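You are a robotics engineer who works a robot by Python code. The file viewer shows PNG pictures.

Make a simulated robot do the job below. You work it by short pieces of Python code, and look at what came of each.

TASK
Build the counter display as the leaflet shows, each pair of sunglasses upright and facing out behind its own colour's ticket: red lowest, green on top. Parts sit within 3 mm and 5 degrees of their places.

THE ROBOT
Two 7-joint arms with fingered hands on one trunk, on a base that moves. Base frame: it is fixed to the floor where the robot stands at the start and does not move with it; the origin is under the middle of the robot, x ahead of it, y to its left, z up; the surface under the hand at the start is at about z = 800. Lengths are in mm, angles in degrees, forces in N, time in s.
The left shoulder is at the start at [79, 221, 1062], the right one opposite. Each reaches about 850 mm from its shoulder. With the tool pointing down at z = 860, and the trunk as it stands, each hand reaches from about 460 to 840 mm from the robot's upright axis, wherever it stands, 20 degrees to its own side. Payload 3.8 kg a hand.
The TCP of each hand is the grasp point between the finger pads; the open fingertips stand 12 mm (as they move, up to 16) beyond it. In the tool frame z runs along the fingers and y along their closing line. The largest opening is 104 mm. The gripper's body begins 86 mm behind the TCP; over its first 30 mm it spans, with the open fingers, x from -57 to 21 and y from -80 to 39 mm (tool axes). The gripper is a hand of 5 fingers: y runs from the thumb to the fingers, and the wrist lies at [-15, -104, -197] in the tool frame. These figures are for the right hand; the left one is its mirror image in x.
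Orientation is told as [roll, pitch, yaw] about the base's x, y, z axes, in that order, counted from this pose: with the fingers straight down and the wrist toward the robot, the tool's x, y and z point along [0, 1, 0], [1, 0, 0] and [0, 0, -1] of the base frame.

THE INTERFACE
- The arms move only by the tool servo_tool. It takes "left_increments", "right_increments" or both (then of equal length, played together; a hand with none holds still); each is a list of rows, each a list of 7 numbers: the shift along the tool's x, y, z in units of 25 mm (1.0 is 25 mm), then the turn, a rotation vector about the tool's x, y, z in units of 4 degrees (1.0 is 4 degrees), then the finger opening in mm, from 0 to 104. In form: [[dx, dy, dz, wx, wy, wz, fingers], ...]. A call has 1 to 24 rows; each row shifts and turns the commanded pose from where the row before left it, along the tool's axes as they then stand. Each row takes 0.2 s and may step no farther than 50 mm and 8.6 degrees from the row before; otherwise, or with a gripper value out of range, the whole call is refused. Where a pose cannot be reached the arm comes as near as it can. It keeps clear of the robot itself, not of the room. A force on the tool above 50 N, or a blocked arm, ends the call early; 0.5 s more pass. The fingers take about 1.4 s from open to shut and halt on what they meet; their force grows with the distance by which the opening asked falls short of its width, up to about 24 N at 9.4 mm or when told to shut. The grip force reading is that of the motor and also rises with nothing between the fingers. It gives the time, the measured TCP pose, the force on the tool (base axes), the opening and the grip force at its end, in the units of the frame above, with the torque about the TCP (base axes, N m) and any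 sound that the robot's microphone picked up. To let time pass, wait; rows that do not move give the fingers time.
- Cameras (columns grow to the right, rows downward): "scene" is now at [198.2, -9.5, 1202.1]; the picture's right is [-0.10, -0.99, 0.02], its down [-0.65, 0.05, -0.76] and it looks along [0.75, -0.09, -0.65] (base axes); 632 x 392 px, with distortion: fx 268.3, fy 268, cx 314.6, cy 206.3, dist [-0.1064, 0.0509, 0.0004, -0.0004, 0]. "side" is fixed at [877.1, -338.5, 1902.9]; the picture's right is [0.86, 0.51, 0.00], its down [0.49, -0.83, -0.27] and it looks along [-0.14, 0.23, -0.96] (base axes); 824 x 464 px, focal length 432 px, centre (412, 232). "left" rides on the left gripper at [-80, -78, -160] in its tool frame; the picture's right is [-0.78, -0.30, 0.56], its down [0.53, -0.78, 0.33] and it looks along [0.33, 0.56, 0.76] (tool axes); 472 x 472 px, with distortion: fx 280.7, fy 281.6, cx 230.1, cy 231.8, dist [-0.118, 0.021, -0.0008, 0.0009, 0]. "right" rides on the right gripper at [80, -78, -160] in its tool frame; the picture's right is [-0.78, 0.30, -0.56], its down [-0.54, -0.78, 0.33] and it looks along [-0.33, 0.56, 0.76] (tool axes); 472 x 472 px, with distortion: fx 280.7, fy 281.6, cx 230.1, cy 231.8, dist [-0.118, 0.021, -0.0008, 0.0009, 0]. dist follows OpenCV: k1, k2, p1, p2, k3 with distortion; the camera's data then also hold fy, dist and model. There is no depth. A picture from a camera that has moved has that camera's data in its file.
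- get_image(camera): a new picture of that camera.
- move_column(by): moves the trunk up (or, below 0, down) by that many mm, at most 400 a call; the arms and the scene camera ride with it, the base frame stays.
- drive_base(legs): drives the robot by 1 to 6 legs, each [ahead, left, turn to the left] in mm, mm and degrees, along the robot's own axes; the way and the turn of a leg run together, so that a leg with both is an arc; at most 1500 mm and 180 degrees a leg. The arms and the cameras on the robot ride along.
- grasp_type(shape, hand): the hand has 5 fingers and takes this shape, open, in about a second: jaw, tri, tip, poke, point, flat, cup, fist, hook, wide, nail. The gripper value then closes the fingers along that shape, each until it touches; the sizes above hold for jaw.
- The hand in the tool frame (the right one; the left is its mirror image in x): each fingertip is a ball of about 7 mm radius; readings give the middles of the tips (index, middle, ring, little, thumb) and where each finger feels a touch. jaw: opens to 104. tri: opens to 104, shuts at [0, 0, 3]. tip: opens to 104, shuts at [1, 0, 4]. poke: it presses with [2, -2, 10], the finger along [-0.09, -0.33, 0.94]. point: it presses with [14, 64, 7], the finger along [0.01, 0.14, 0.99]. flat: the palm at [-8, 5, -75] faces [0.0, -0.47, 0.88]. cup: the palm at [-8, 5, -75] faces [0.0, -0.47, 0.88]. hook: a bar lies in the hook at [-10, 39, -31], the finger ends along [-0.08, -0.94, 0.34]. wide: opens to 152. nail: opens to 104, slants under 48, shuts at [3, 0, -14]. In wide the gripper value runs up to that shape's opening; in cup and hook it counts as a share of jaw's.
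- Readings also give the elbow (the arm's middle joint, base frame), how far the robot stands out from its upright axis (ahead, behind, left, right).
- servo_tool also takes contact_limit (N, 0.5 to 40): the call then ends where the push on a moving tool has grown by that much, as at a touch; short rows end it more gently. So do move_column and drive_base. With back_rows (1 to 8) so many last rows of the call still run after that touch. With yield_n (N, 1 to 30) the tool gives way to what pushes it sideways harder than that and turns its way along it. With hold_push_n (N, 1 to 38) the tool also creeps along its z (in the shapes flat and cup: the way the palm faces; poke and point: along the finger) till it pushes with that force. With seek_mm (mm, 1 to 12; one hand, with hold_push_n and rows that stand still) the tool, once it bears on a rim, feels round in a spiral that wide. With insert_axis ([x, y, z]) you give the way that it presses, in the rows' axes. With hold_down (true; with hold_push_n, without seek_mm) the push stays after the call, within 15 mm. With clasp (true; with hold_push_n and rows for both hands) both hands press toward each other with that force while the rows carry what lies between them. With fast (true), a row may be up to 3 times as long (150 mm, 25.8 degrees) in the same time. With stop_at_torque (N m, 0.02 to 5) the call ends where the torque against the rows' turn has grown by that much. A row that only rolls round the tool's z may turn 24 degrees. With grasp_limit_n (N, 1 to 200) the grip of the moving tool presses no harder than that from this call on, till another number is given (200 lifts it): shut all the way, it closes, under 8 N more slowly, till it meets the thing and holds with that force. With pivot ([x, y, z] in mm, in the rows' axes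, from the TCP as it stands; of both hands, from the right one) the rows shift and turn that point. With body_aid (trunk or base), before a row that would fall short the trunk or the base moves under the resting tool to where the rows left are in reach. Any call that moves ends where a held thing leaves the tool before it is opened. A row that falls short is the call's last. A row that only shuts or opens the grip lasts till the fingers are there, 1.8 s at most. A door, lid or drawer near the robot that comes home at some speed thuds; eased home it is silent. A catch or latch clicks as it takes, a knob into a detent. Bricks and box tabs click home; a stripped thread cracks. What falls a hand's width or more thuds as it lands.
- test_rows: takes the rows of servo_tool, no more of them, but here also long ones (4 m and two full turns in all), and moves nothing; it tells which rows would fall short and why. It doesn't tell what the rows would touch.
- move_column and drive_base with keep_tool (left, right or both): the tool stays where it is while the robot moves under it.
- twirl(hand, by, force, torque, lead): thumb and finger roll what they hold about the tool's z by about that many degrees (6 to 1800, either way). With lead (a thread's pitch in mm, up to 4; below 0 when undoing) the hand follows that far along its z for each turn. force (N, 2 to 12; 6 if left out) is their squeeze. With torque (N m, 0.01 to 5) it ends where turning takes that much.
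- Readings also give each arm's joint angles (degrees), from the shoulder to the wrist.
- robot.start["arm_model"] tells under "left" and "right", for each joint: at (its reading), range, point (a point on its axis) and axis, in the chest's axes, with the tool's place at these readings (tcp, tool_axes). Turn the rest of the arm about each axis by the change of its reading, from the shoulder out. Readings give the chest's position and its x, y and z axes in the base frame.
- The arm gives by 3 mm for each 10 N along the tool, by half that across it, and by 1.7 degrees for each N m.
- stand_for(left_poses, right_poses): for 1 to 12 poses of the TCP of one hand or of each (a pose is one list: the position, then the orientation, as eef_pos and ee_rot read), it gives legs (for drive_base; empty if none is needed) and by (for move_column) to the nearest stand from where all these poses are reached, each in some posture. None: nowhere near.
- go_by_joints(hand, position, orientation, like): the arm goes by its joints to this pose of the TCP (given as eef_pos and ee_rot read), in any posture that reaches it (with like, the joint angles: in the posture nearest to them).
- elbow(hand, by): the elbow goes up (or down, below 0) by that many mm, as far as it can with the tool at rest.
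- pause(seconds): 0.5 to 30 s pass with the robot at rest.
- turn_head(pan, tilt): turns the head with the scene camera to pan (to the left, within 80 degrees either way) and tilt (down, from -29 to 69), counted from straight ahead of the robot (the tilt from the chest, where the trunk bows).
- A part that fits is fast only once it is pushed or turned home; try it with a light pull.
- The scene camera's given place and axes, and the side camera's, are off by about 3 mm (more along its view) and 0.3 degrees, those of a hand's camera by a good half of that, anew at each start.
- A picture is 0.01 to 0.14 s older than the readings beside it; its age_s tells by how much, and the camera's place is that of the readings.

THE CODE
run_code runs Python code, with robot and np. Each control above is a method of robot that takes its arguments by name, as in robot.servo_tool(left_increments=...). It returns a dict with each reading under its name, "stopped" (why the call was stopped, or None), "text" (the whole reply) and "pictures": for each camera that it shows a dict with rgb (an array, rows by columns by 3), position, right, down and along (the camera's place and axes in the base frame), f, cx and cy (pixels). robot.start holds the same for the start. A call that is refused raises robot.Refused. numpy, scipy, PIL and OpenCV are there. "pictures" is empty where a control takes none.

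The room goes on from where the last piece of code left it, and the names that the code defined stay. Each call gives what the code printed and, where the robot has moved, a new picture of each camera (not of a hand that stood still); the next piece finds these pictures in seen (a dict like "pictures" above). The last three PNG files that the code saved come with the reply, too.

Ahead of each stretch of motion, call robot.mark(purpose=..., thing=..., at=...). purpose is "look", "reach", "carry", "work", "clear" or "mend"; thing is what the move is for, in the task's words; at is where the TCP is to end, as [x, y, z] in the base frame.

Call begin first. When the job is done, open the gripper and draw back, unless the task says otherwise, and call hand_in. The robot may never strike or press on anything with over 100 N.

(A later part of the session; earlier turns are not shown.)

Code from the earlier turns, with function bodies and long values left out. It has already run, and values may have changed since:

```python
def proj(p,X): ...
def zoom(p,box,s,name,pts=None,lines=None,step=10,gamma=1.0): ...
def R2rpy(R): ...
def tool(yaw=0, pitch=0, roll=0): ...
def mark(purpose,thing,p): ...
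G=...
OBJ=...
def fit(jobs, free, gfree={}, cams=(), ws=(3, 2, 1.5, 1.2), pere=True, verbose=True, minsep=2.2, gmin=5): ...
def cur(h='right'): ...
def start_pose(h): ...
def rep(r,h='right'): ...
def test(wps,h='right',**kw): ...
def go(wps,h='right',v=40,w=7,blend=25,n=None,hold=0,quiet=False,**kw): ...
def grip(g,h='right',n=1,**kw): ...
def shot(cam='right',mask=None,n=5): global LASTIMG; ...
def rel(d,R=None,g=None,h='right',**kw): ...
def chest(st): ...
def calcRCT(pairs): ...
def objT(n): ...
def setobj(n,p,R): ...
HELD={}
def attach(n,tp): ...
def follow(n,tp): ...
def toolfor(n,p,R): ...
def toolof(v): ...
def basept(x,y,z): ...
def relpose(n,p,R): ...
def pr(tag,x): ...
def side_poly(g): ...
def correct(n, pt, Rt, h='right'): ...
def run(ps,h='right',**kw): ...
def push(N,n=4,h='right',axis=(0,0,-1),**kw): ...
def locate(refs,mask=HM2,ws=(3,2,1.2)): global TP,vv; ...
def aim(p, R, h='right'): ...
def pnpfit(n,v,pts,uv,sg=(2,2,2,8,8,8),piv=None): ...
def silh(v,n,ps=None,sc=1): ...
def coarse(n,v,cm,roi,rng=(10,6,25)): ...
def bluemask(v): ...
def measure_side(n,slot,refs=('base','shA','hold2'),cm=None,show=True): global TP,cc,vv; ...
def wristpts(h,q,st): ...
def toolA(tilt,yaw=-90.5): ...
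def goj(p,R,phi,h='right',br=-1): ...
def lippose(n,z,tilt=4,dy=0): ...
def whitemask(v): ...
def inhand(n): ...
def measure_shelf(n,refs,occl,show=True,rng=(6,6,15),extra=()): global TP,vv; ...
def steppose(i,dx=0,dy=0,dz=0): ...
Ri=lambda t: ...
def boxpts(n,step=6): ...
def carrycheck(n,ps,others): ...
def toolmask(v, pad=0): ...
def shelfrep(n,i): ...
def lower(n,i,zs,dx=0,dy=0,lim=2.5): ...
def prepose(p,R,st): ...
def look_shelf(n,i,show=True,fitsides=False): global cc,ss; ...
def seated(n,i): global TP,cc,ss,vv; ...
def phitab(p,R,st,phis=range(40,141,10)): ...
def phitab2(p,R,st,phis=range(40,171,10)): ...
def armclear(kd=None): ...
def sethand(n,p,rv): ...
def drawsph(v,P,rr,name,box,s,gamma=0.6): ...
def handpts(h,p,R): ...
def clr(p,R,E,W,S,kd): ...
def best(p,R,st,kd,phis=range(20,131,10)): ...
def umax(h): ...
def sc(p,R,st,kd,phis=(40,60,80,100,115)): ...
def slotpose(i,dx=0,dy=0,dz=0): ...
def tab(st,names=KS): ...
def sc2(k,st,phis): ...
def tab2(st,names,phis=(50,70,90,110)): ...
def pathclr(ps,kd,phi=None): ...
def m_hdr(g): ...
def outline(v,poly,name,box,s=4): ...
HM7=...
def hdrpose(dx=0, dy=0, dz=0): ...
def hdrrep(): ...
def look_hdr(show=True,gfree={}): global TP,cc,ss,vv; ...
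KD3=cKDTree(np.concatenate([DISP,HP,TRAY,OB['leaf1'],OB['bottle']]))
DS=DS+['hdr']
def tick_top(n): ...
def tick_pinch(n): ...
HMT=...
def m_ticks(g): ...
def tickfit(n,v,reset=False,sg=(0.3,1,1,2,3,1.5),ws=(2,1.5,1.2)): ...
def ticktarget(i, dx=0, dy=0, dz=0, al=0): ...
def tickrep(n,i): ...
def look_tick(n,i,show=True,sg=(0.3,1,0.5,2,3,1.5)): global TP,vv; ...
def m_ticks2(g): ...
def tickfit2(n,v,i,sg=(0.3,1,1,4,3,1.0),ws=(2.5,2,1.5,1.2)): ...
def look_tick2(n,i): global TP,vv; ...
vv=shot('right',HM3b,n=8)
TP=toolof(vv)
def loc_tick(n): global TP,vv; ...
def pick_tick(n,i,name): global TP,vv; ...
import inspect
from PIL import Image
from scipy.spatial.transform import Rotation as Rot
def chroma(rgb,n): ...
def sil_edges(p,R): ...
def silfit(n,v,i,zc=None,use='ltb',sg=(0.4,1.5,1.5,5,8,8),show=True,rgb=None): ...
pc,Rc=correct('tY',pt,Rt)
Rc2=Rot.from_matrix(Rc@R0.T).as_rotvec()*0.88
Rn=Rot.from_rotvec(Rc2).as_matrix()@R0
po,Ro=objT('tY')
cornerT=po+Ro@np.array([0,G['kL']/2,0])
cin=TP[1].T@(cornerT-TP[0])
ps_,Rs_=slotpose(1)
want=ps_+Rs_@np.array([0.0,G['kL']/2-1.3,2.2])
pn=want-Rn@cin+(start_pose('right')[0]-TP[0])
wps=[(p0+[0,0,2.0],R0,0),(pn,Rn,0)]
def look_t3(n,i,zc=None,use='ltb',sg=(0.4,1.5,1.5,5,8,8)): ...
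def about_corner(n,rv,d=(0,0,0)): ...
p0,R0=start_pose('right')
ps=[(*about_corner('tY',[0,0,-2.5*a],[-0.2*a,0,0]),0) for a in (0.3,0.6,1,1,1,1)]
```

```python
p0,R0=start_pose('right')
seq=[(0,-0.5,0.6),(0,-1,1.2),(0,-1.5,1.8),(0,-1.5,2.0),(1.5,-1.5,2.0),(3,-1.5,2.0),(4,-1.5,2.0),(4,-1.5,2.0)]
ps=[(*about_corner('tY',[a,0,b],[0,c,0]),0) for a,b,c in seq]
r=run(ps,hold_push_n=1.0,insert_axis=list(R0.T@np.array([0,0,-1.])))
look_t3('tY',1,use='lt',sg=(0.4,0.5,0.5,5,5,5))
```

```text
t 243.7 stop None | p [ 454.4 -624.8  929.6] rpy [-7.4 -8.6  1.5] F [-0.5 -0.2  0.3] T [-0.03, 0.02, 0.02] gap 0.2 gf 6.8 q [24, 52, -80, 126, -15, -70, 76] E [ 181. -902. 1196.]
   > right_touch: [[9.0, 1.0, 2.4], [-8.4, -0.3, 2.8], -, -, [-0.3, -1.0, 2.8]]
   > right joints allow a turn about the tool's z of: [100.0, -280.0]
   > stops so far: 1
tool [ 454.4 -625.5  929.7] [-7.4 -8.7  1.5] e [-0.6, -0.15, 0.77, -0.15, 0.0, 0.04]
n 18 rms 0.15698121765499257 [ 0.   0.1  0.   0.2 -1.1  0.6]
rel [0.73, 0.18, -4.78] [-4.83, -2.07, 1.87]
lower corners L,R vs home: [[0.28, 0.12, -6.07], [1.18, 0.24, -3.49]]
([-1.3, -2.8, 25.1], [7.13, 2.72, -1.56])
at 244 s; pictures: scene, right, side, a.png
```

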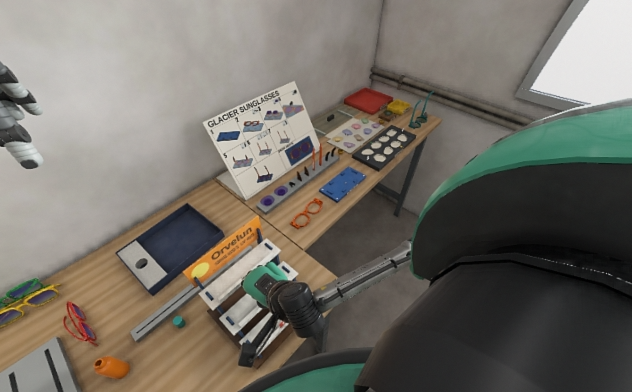

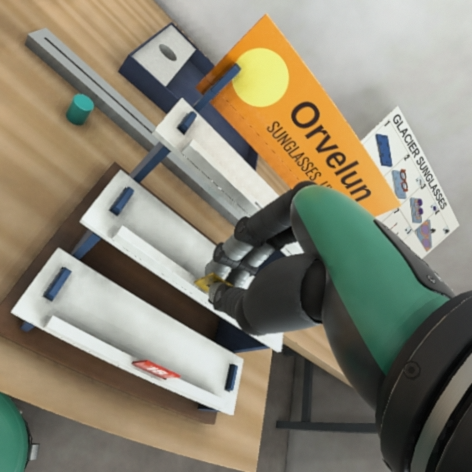

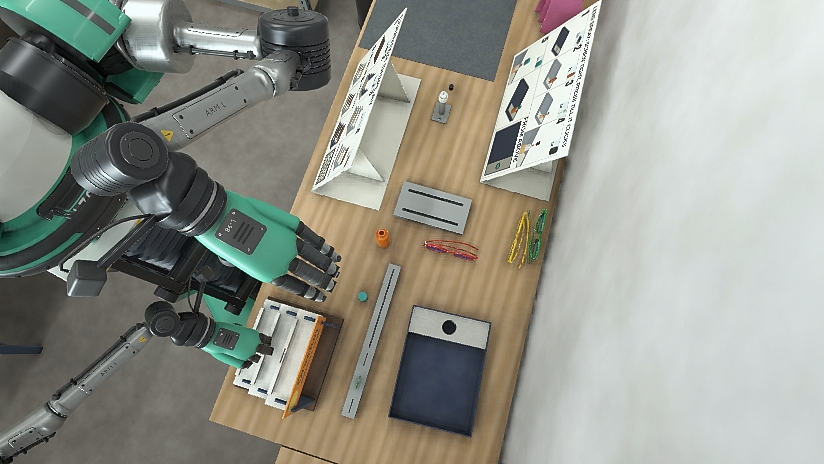

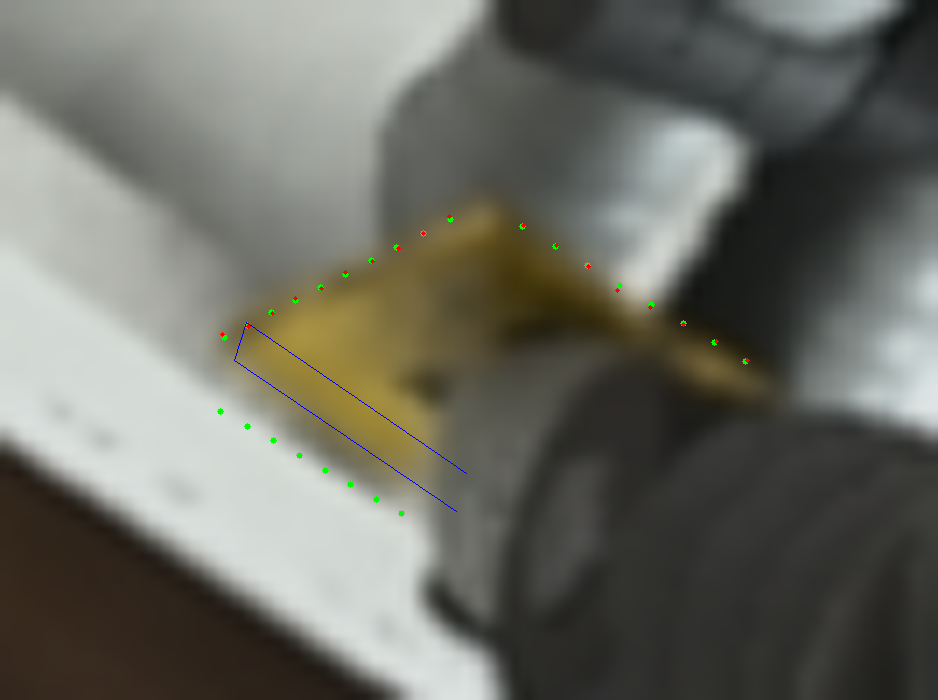

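```python
mark('work','yellow ticket',np.array([454.5,-626,923.]))
p0,R0=start_pose('right')
seq=[(1.5,-0.5,0),(3,-1,-0.1),(4.3,-1.2,-0.2),(4.3,-1.2,-0.2),(4.3,-1.2,-0.2),(4.3,-1.2,-0.2),(4.3,-1.2,-0.2),(4.3,-1.2,-0.2)]
ps=[(*about_corner('tY',[a,0.3*a,b],[0,c,0]),0) for a,b,c in seq]
r=run(ps,hold_push_n=2.5,insert_axis=list(R0.T@np.array([0,0,-1.])))
look_t3('tY',1,use='lt',sg=(0.4,0.5,0.5,5,5,5))
```

```text
t 245.6 stop None | p [ 454.8 -627.1  925.4] rpy [-2.9 -7.6 -0.4] F [-0.6  0.4  3.2] T [-0.0, -0.01, 0.0] gap 0.2 gf 5.8 q [24, 54, -79, 125, -12, -66, 79] E [ 173. -910. 1197.]
   > right_mean force: [0.2, -0.24, 2.34]
   > right_touch: [[8.4, 1.4, 2.6], [-8.0, 1.3, 3.0], -, -, [0.3, -0.8, 2.5]]
   > right joints allow a turn about the tool's z of: [100.0, -280.0]
   > stops so far: 1
tool [ 454.9 -627.4  925.4] [-2.9 -7.6 -0.4] e [-0.17, 0.69, -0.47, -0.08, 0.07, 0.09]
n 16 rms 0.12272186303240494 [0.3 0.1 0.2 0.9 0.6 1.4]
rel [0.72, 0.57, -9.16] [0.52, -0.51, 1.94]
lower corners L,R vs home: [[0.2, 0.56, -9.02], [1.24, 0.58, -9.3]]
([-0.9, -2.7, 24.9], [7.71, 3.69, -2.89])
at 246 s; pictures: scene, right, side, a.png
```

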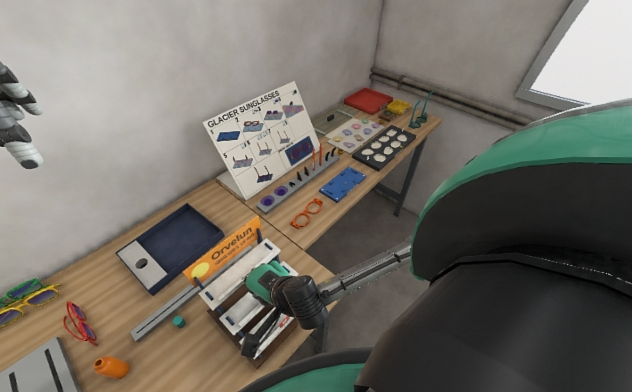

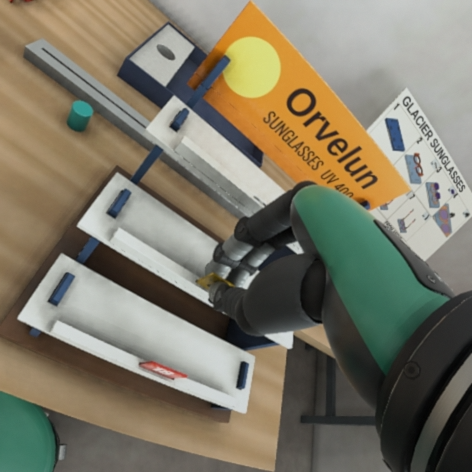

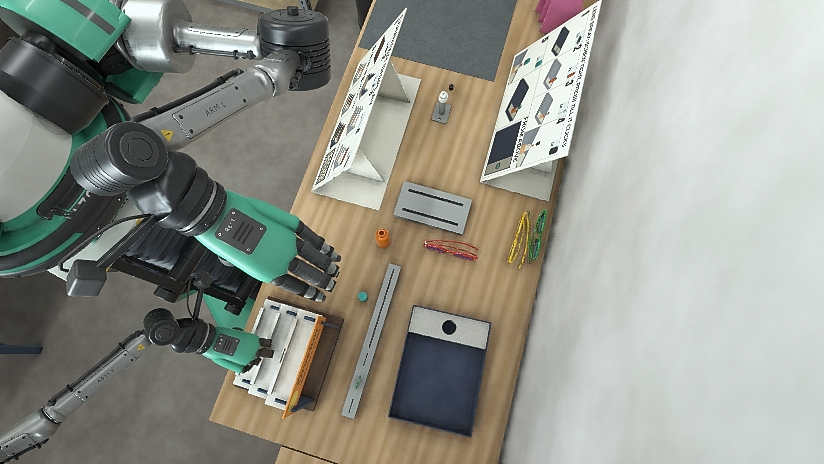

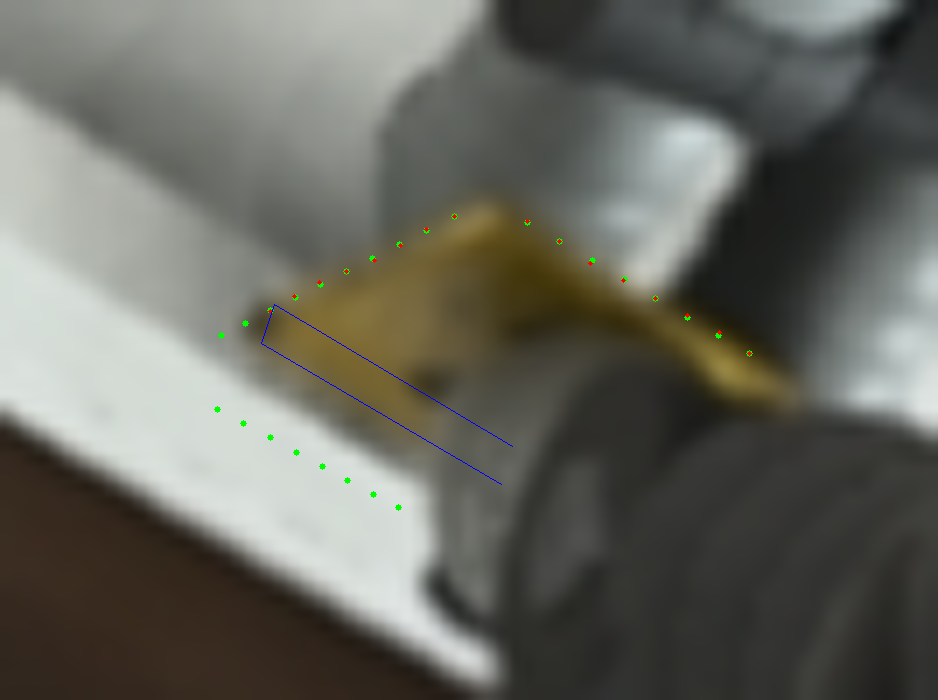

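```python
p0,R0=cur()
mark('clear','yellow ticket',p0+[5,0,50])
HELD.pop('tY',None)
r=grip(14)
r=go([(p0+[0,0,20],R0,14),(p0+[8,0,55],tool(0,2),14)],v=25,blend=10)
locate(DS,HM7 if False else HMT)
ps_,Rs_=slotpose(1); setobj('tY',ps_+Rs_@np.array([0,0,-8.6]),Rs_)
c=vv.c()
def tickpts(n):
    p,R=objT(n); L=G['kL']/2;H=G['kH']
    return np.array([p+R@np.array(z) for z in [(0,L,H),(0,-L,H),(0,L,8.6),(0,-L,8.6)]])
q=proj(c,tickpts('tY')); print(q)
m=q.mean(0).astype(int)
zoom(c,(m[0]-45,m[1]-35,m[0]+45,m[1]+35),12,'a.png',pts=tickpts('tY'))
```

```text
t 247.1 stop None | p [ 454.6 -626.7  923.4] rpy [-2.9 -7.6 -0.5] F [ 0.  -0.2  0.7] T [-0.02, 0.01, -0.02] gap 14.7 gf 0.1 q [24, 53, -79, 125, -12, -66, 79] E [ 173. -910. 1197.]
   > right_mean force: [0.08, 0.06, 0.82]
   > right joints allow a turn about the tool's z of: [100.0, -280.0]
   > stops so far: 1
   tips [[8.8, 14.6, 4.1], [-8.4, 14.2, 4.1], [-25.1, -6.8, -56.7], [-36.6, -6.4, -63.0], [0.4, -14.5, 3.4]]
t 249.0 stop None | p [ 461.3 -626.9  980.1] rpy [-0.  -1.9 -0.1] F [-0.7 -0.2  0.7] T [0.04, -0.01, 0.02] gap 14.7 gf 0.0 q [29, 57, -73, 132, 7, -69, 71] E [ 186. -922. 1222.]
   > right joints allow a turn about the tool's z of: [60.0, -250.0]
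   > stops so far: 1
tool [ 461.8 -628.   979.1] [-0. -2. -0.] e [0.26, 0.7, -0.13, -0.16, -0.07, -0.0]
[[174.3 296.3]
 [205.  312.6]
 [165.1 300.5]
 [194.3 315.7]]
at 249 s; pictures: scene, right, side, a.png
```

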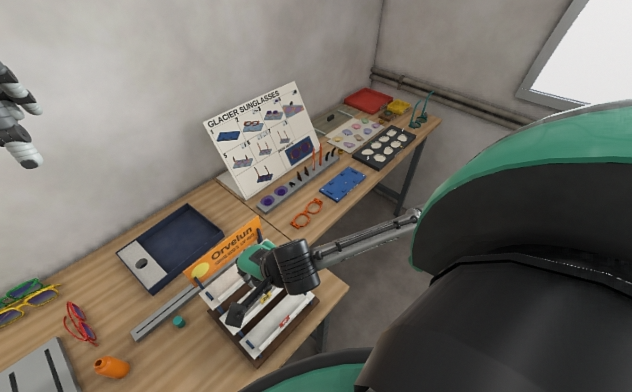

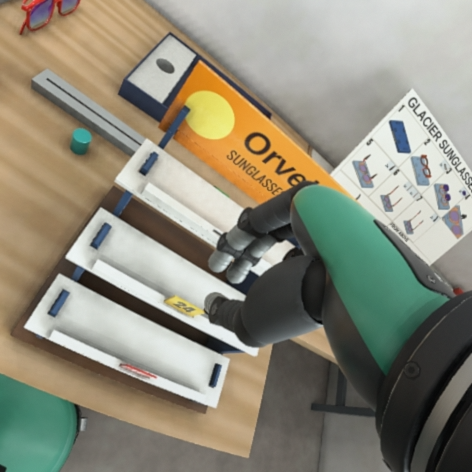

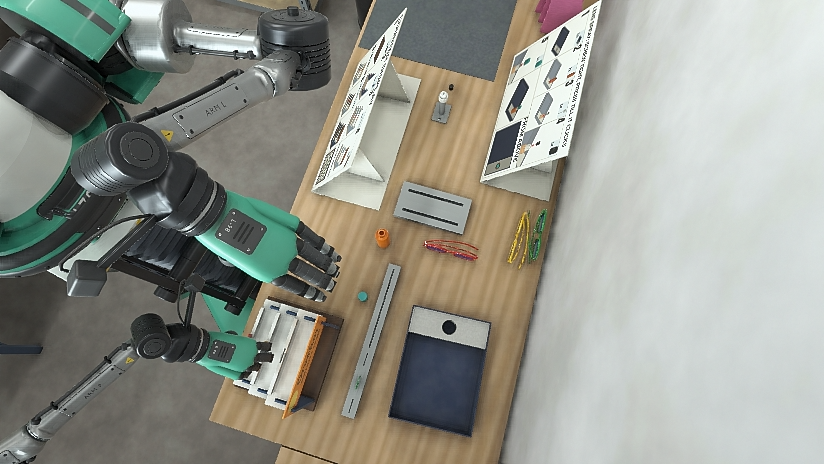

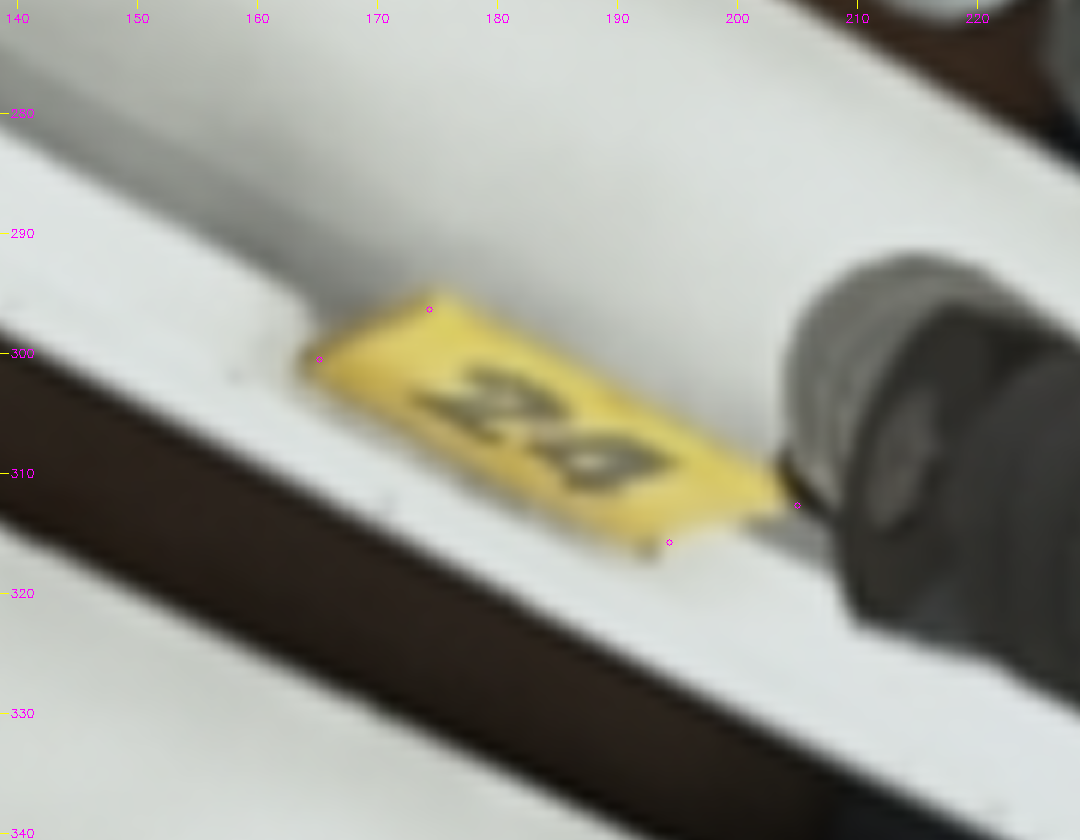

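```python
vY1=vv
p0,R0=cur()
top=tick_top('tG'); print(top)
TL=-17
wps=[(np.array([500,-630,1050.]),tool(0,0),14),(np.array([555,-636,1080.]),tool(0,-4),14),(np.array([660,-645,1070.]),tool(0,-11),14),(top+[14,0,120],tool(0.1,TL),14),(top+[2,0,18],tool(0.1,TL),14)]
ps=test(wps,v=42,blend=50); pathclr(ps,KD3)
```

```text
[ 668.2 -647.6  836.1]
13 rows: every row is in reach
hand,arm,margin [(53, 247, 10), (50, 250, 10), (54, 250, 13), (61, 243, 20), (70, 231, 31), (85, 218, 33), (79, 199, 36), (60, 169, 40), (52, 136, 44), (57, 101, 43), (45, 65, 40), (32, 41, 38), (23, 30, 37)]
at 249 s; pictures: scene, side
```

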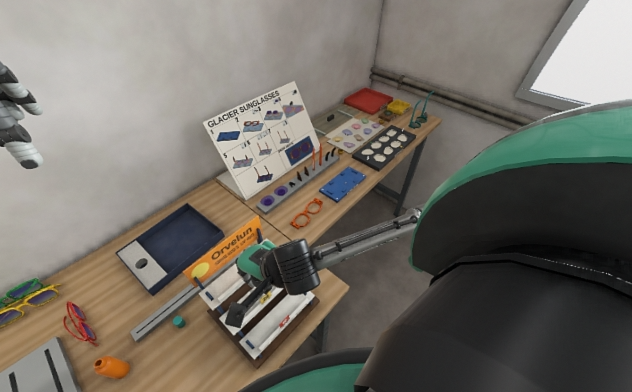

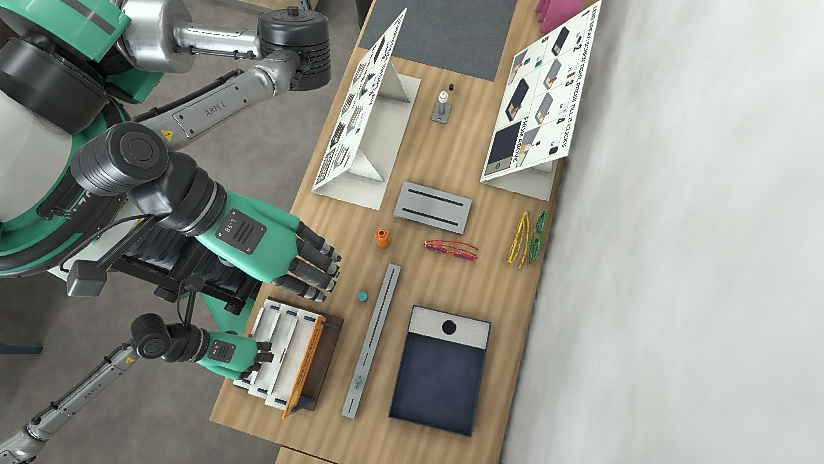

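```python
mark('reach','green ticket',top+[2,0,18])
r=go(wps,v=42,blend=50)
armclear(KD3)
loc_tick('tG')
```

```text
t 252.1 stop None | p [ 670.8 -645.8  854.8] rpy [-0.3 17.2  0.2] F [-0.3 -0.  -0.1] T [0.04, 0.02, -0.01] gap 14.7 gf 0.0 q [48, 15, -68, 51, 43, -54, 29] E [ 337. -766. 1195.]
   > right joints allow a turn about the tool's z of: [50.0, -40.0]
   > stops so far: 1
right:32/0.13 
  tG [668.19, -647.73, 6.76, 0, 0.46, 0.43] sd [0.34, 0.65, 0.71, 0.44]
tool [ 669.  -647.9  854.4] [-0.2 17.2  0.2] want [ 669.3 -647.7  832.2]
at 252 s; pictures: scene, right, side, a.png
```

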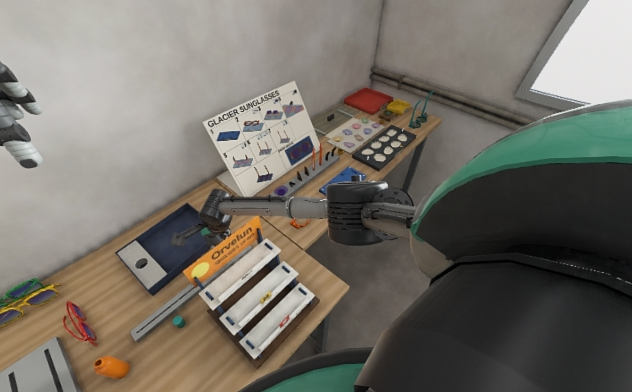

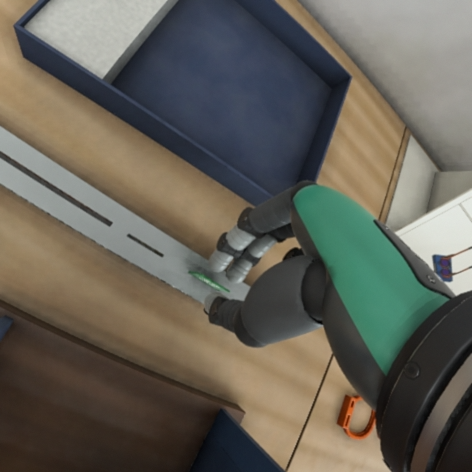

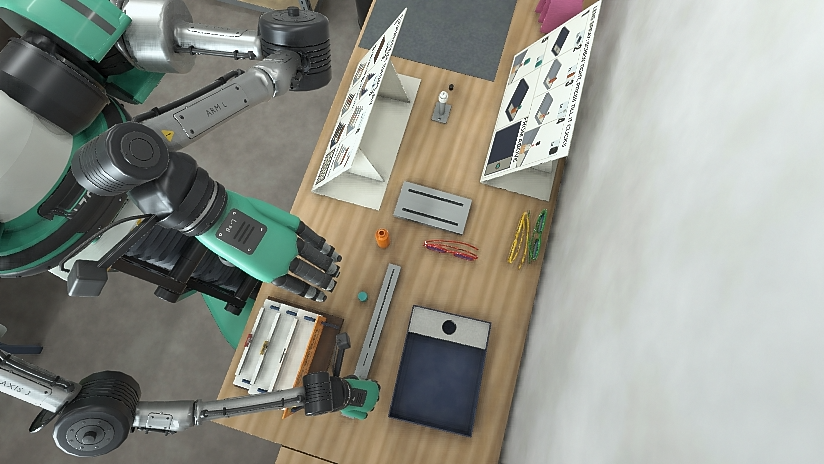

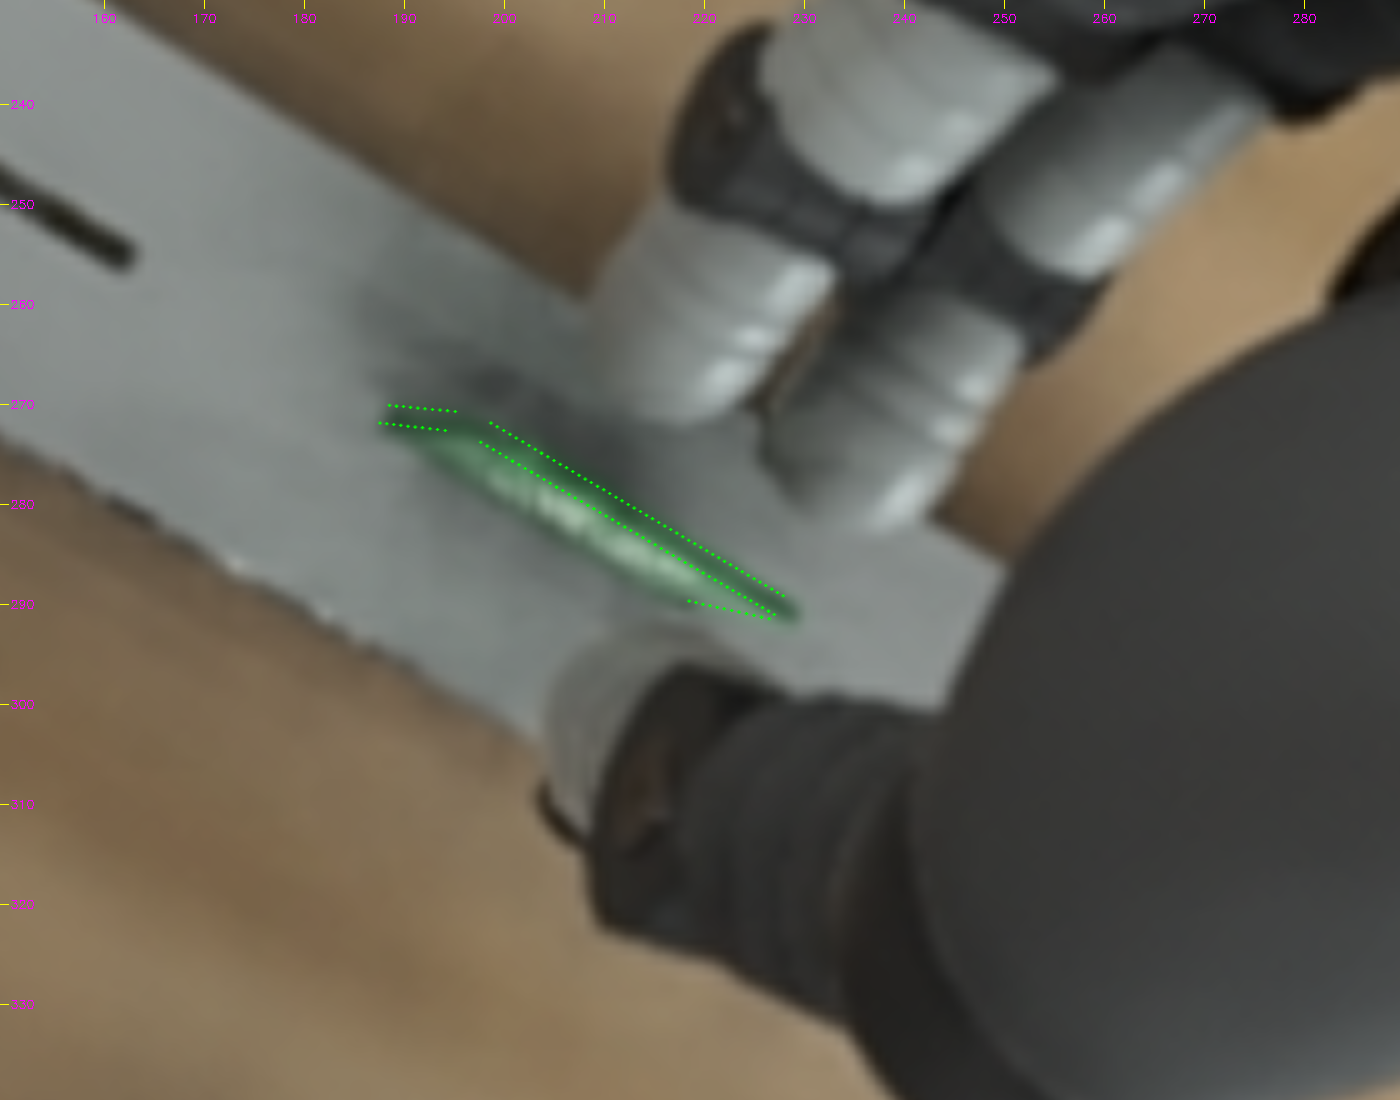

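```python
sv1=shot('scene',None,8)
pick_tick('tG',2,'green ticket')
```

```text
t 253.7 stop None | p [ 671.7 -648.6  832.4] rpy [ 0.1 16.9 -0.3] F [-0.5 -0.7 -0.2] T [0.0, 0.01, 0.02] gap 7.9 gf 0.1 q [48, 12, -68, 44, 43, -50, 26] E [ 343. -750. 1191.]
   > right joints allow a turn about the tool's z of: [40.0, -30.0]
   > stops so far: 1
off [ 1.4 -1.3 -0.2]
t 254.6 stop None | p [ 671.8 -648.9  832.4] rpy [ 0.1 16.8 -0.3] F [0.3 1.3 0.2] T [0.0, -0.02, 0.05] gap 0.0 gf 5.8 q [48, 12, -68, 44, 43, -50, 26] E [ 343. -750. 1191.]
   > right_mean force: [0.18, 0.05, 0.07]
   > right_touch: [[9.0, 1.9, 5.0], [-9.0, 1.4, 5.0], -, -, [0.0, 0.0, 2.0]]
   > right joints allow a turn about the tool's z of: [40.0, -30.0]
   > stops so far: 1
   tips [[8.2, 7.3, 4.0], [-8.5, 7.7, 3.3], [-25.4, -7.0, -56.9], [-36.0, -8.3, -63.6], [0.0, -6.6, 3.4]]
t 256.4 stop None | p [ 671.8 -650.   863.8] rpy [ 0.1 16.8 -0.4] F [ 0.3 -0.1 -0.3] T [0.0, 0.02, 0.02] gap 0.0 gf 6.1 q [48, 16, -67, 53, 43, -55, 29] E [ 339. -774. 1195.]
   > right_touch: [[8.9, 1.8, 3.7], [-8.4, 2.1, 3.1], -, -, [0.1, -0.5, 2.9]]
   > right joints allow a turn about the tool's z of: [50.0, -40.0]
   > stops so far: 1
right:31/0.44 
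  tG [662.4, -649.01, 39.29, 0.9, 20.45, -0.07] sd [0.24, 0.63, 0.96, 1.56, 0.8, 1.2]
in hand ([1.9, -1.8, 21.7], [3.61, 0.82, -0.13]) at pinch [1.62, -0.58, 3.04]
at 256 s; pictures: scene, right, side, a.png
```

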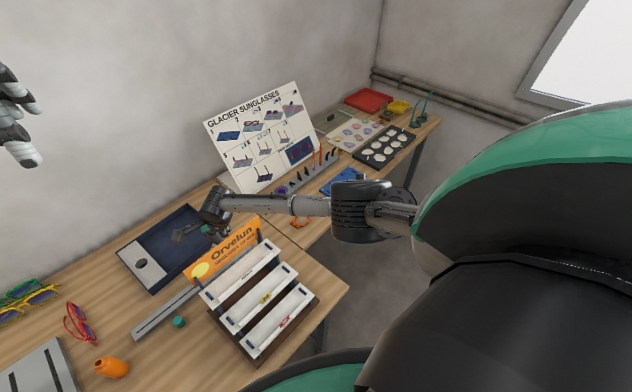

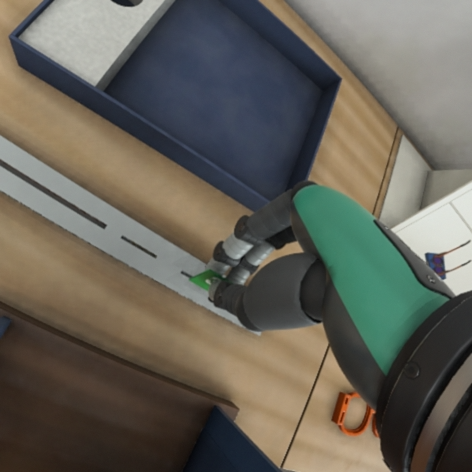

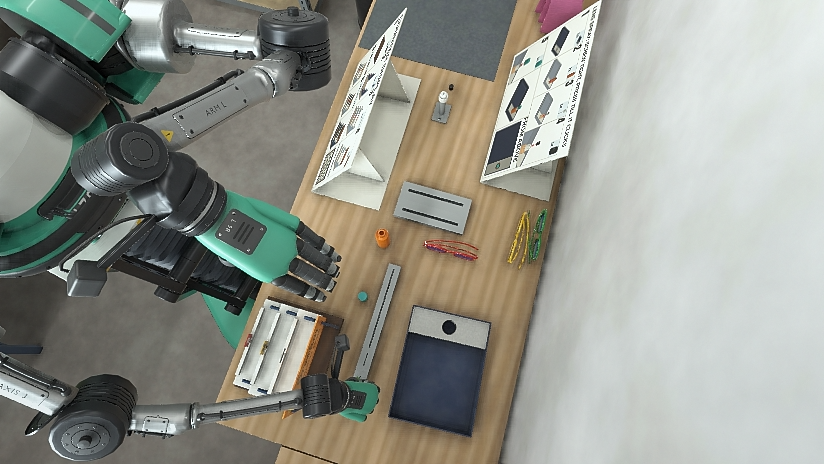

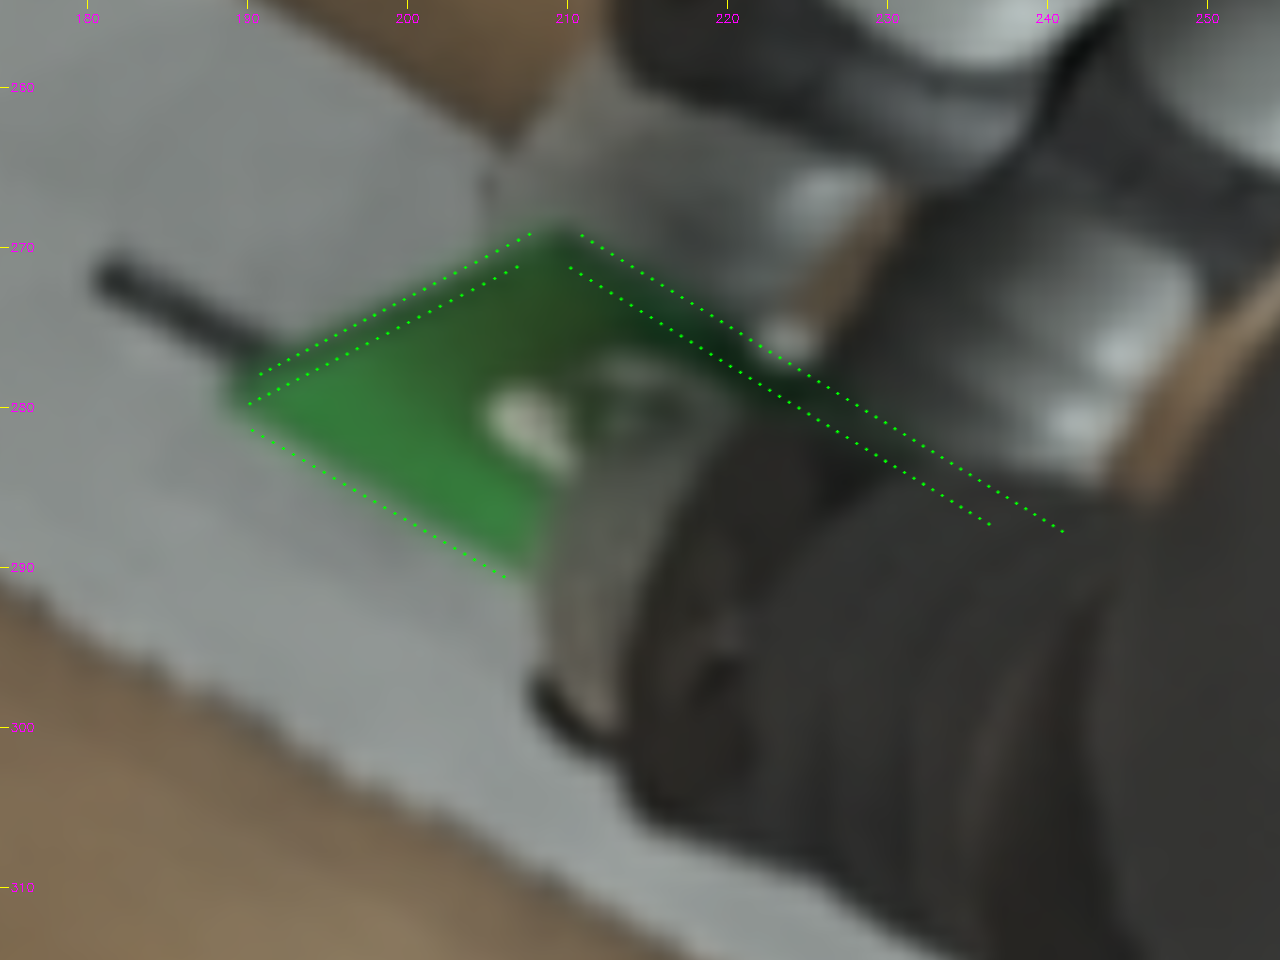

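```python
p0,R0=cur()
pt,Rt=ticktarget(2,0.0,-1.3,7,8)
Rt=Rt@Rot.from_euler('y',-1.5,degrees=True).as_matrix()
ph,Rh=toolfor('tG',pt,Rt); print(ph,R2rpy(Rh))
wps=[(p0+[12,0,95],R0,0),(np.array([660,-642,1085.]),tool(0,-10),0),(np.array([560,-632,1092.]),tool(0,-1),0),(ph+[-6,0,75],Rh,0),(ph+[-2,0,25],Rh,0),(ph,Rh,0)]
ps=test(wps,v=40,blend=35)
pathclr(ps,KD3)
carrycheck('tG',ps,['hdr','shA','shB','shC','hold2'])
```

```text
[ 510.1 -629.   988.4] [-8.7 -5.3  1.1]
13 rows: every row is in reach
hand,arm,margin [(41, 55, 40), (53, 86, 42), (55, 121, 44), (56, 155, 42), (74, 187, 38), (97, 216, 34), (95, 231, 32), (81, 244, 26), (74, 256, 16), (67, 260, 10), (42, 242, 12), (24, 224, 16), (18, 216, 18)]
held clearance [47, 80, 101, 97, 87, 79, 56, 36, 39, 58, 45, 19, 7]
at 256 s; pictures: scene, side
```

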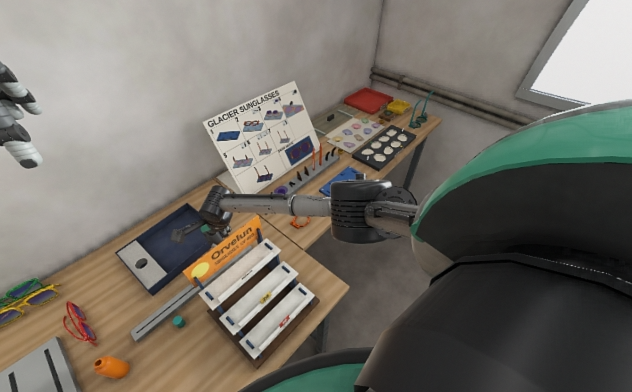

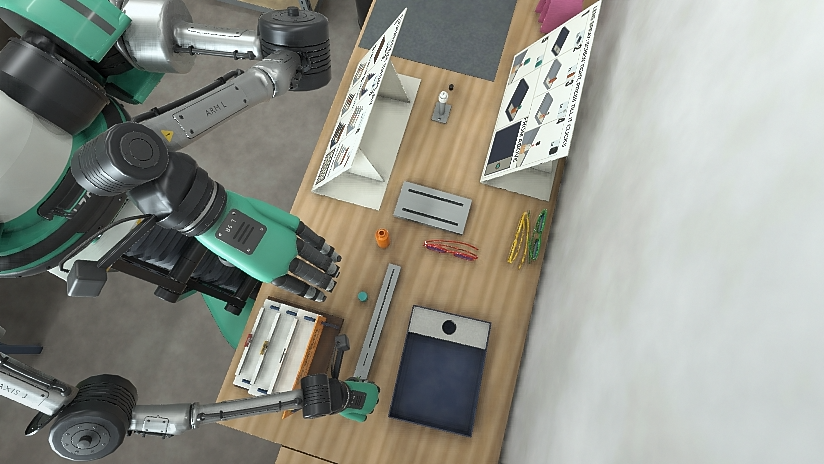

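```python
mark('carry','green ticket',ph)
r=go(wps,v=40,blend=35)
look_tick('tG',2)
Image.open('a.png').save('b.png')
sv=list(OBJ['tG'][1])
silfit('tG',vv,2,sg=(0.4,0.5,0.5,3,3,3)); OBJ['tG'][1]=sv
```

```text
t 260.1 stop None | p [ 509.3 -629.6  987.9] rpy [-8.7 -5.   1.4] F [ 0.1 -0.5  0.3] T [0.0, -0.02, -0.03] gap 0.0 gf 6.5 q [37, 49, -77, 126, 5, -76, 67] E [ 221. -901. 1216.]
   > right_touch: [[8.2, 2.2, 3.9], [-8.9, 1.5, 4.1], -, -, [0.2, -0.3, 4.1]]
   > right joints allow a turn about the tool's z of: [90.0, -250.0]
   > stops so far: 1
right:28/0.20 
  tG [508.16, -632.27, 164.76, -7.41, -1.86, 1.18] sd [0.26, 0.5, 0.44, 1.39, 0.83, 1.24]
in hand ([1.7, -1.8, 21.8], [3.26, 1.33, -0.12]) at pinch [1.26, -0.76, 3.04]
rel [-2.2, -2.98, 9.12] [-7.55, -1.69, 0.69]
lower corners L,R vs home: [[-2.32, -3.11, 7.11], [-2.08, -2.84, 11.13]]
n 20 rms 0.29350954396057266 [-0.1 -0.3 -0.  -1.5  0.3 -2.2]
rel [-2.45, -3.77, 9.21] [-8.95, -1.72, -1.57]
lower corners L,R vs home: [[-1.96, -3.97, 6.83], [-2.94, -3.58, 11.59]]
at 260 s; pictures: scene, right, side, b.png, a.png
```

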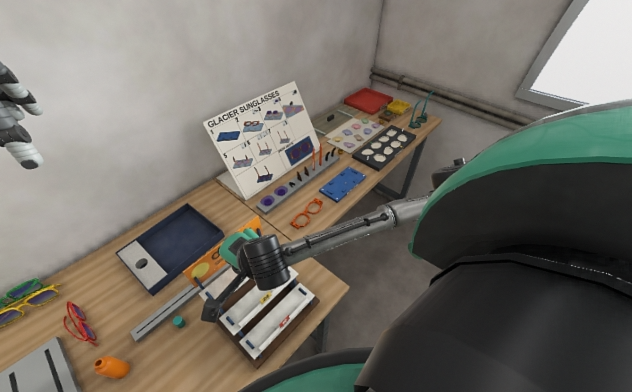

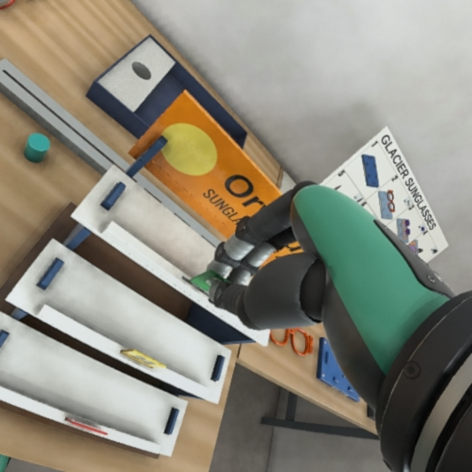

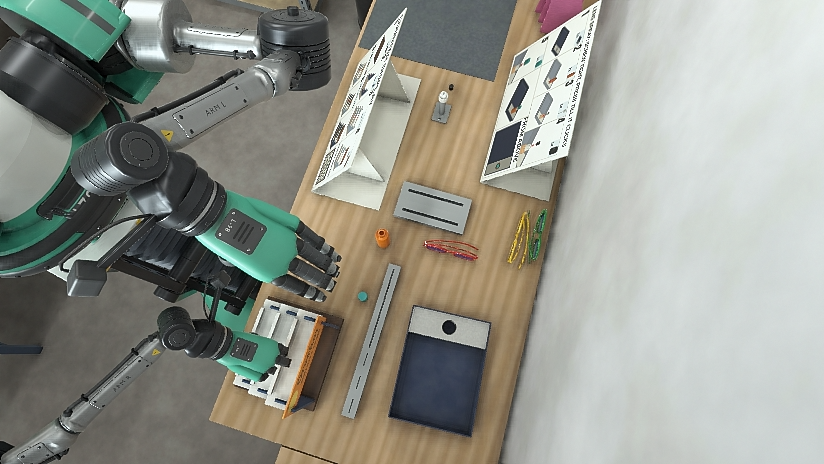

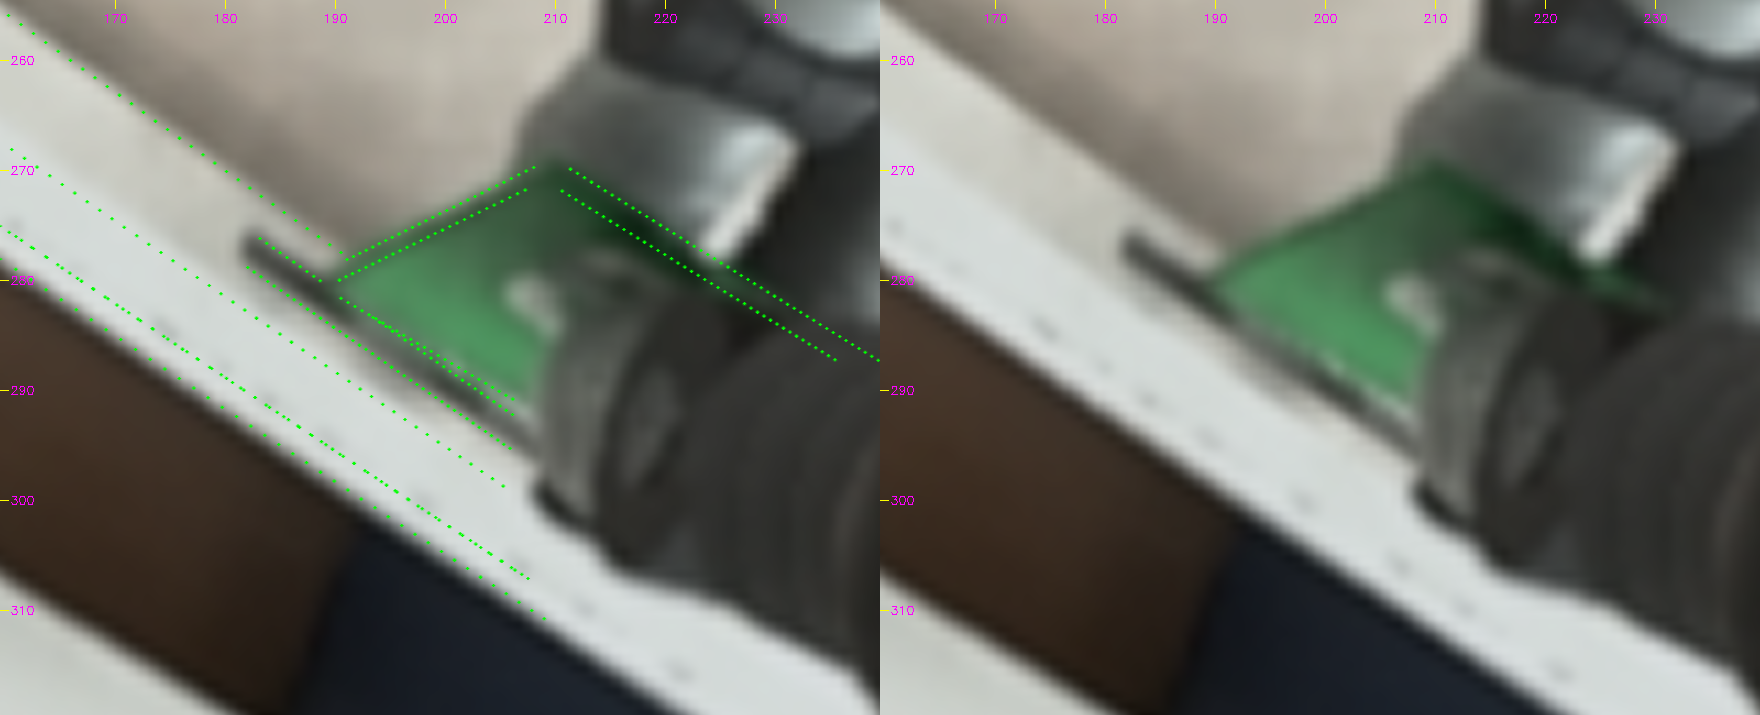

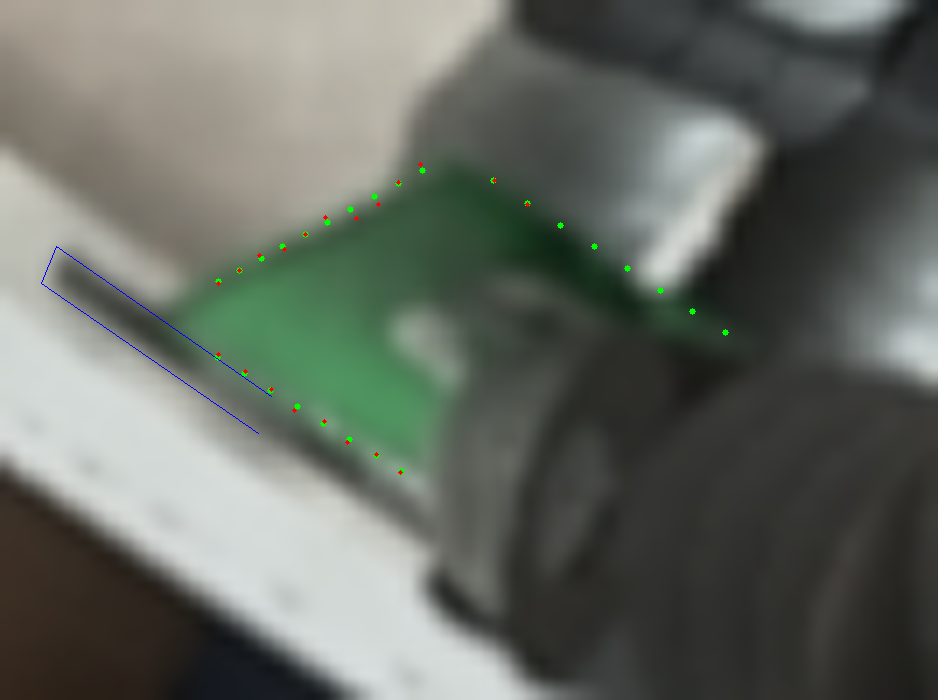

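```python
vY2=vv
r=rel([2.2,1.5,-5.2])
look_tick('tG',2)
```

```text
t 260.7 stop None | p [ 511.7 -627.6  982.8] rpy [-8.7 -5.   1.4] F [0.1 0.5 1.8] T [0.0, 0.02, 0.0] gap 0.0 gf 6.2 q [37, 48, -77, 125, 4, -76, 67] E [ 227. -901. 1212.]
   > right_touch: [[8.0, 1.0, 3.1], [-9.3, 0.9, 3.8], -, -, [-0.3, 0.4, 3.7]]
   > right joints allow a turn about the tool's z of: [90.0, -240.0]
   > stops so far: 1
right:31/0.19 
  tG [511.11, -631.17, 159.7, -6.72, -1.55, 0.9] sd [0.24, 0.56, 0.41, 1.37, 0.7, 1.2]
in hand ([1.8, -1.8, 21.8], [3.61, 2.06, 0.14]) at pinch [1.09, -0.67, 3.05]
rel [0.74, -1.91, 4.05] [-6.86, -1.37, 0.42]
lower corners L,R vs home: [[0.68, -2.02, 2.22], [0.81, -1.8, 5.88]]
at 261 s; pictures: scene, right, side, a.png
```

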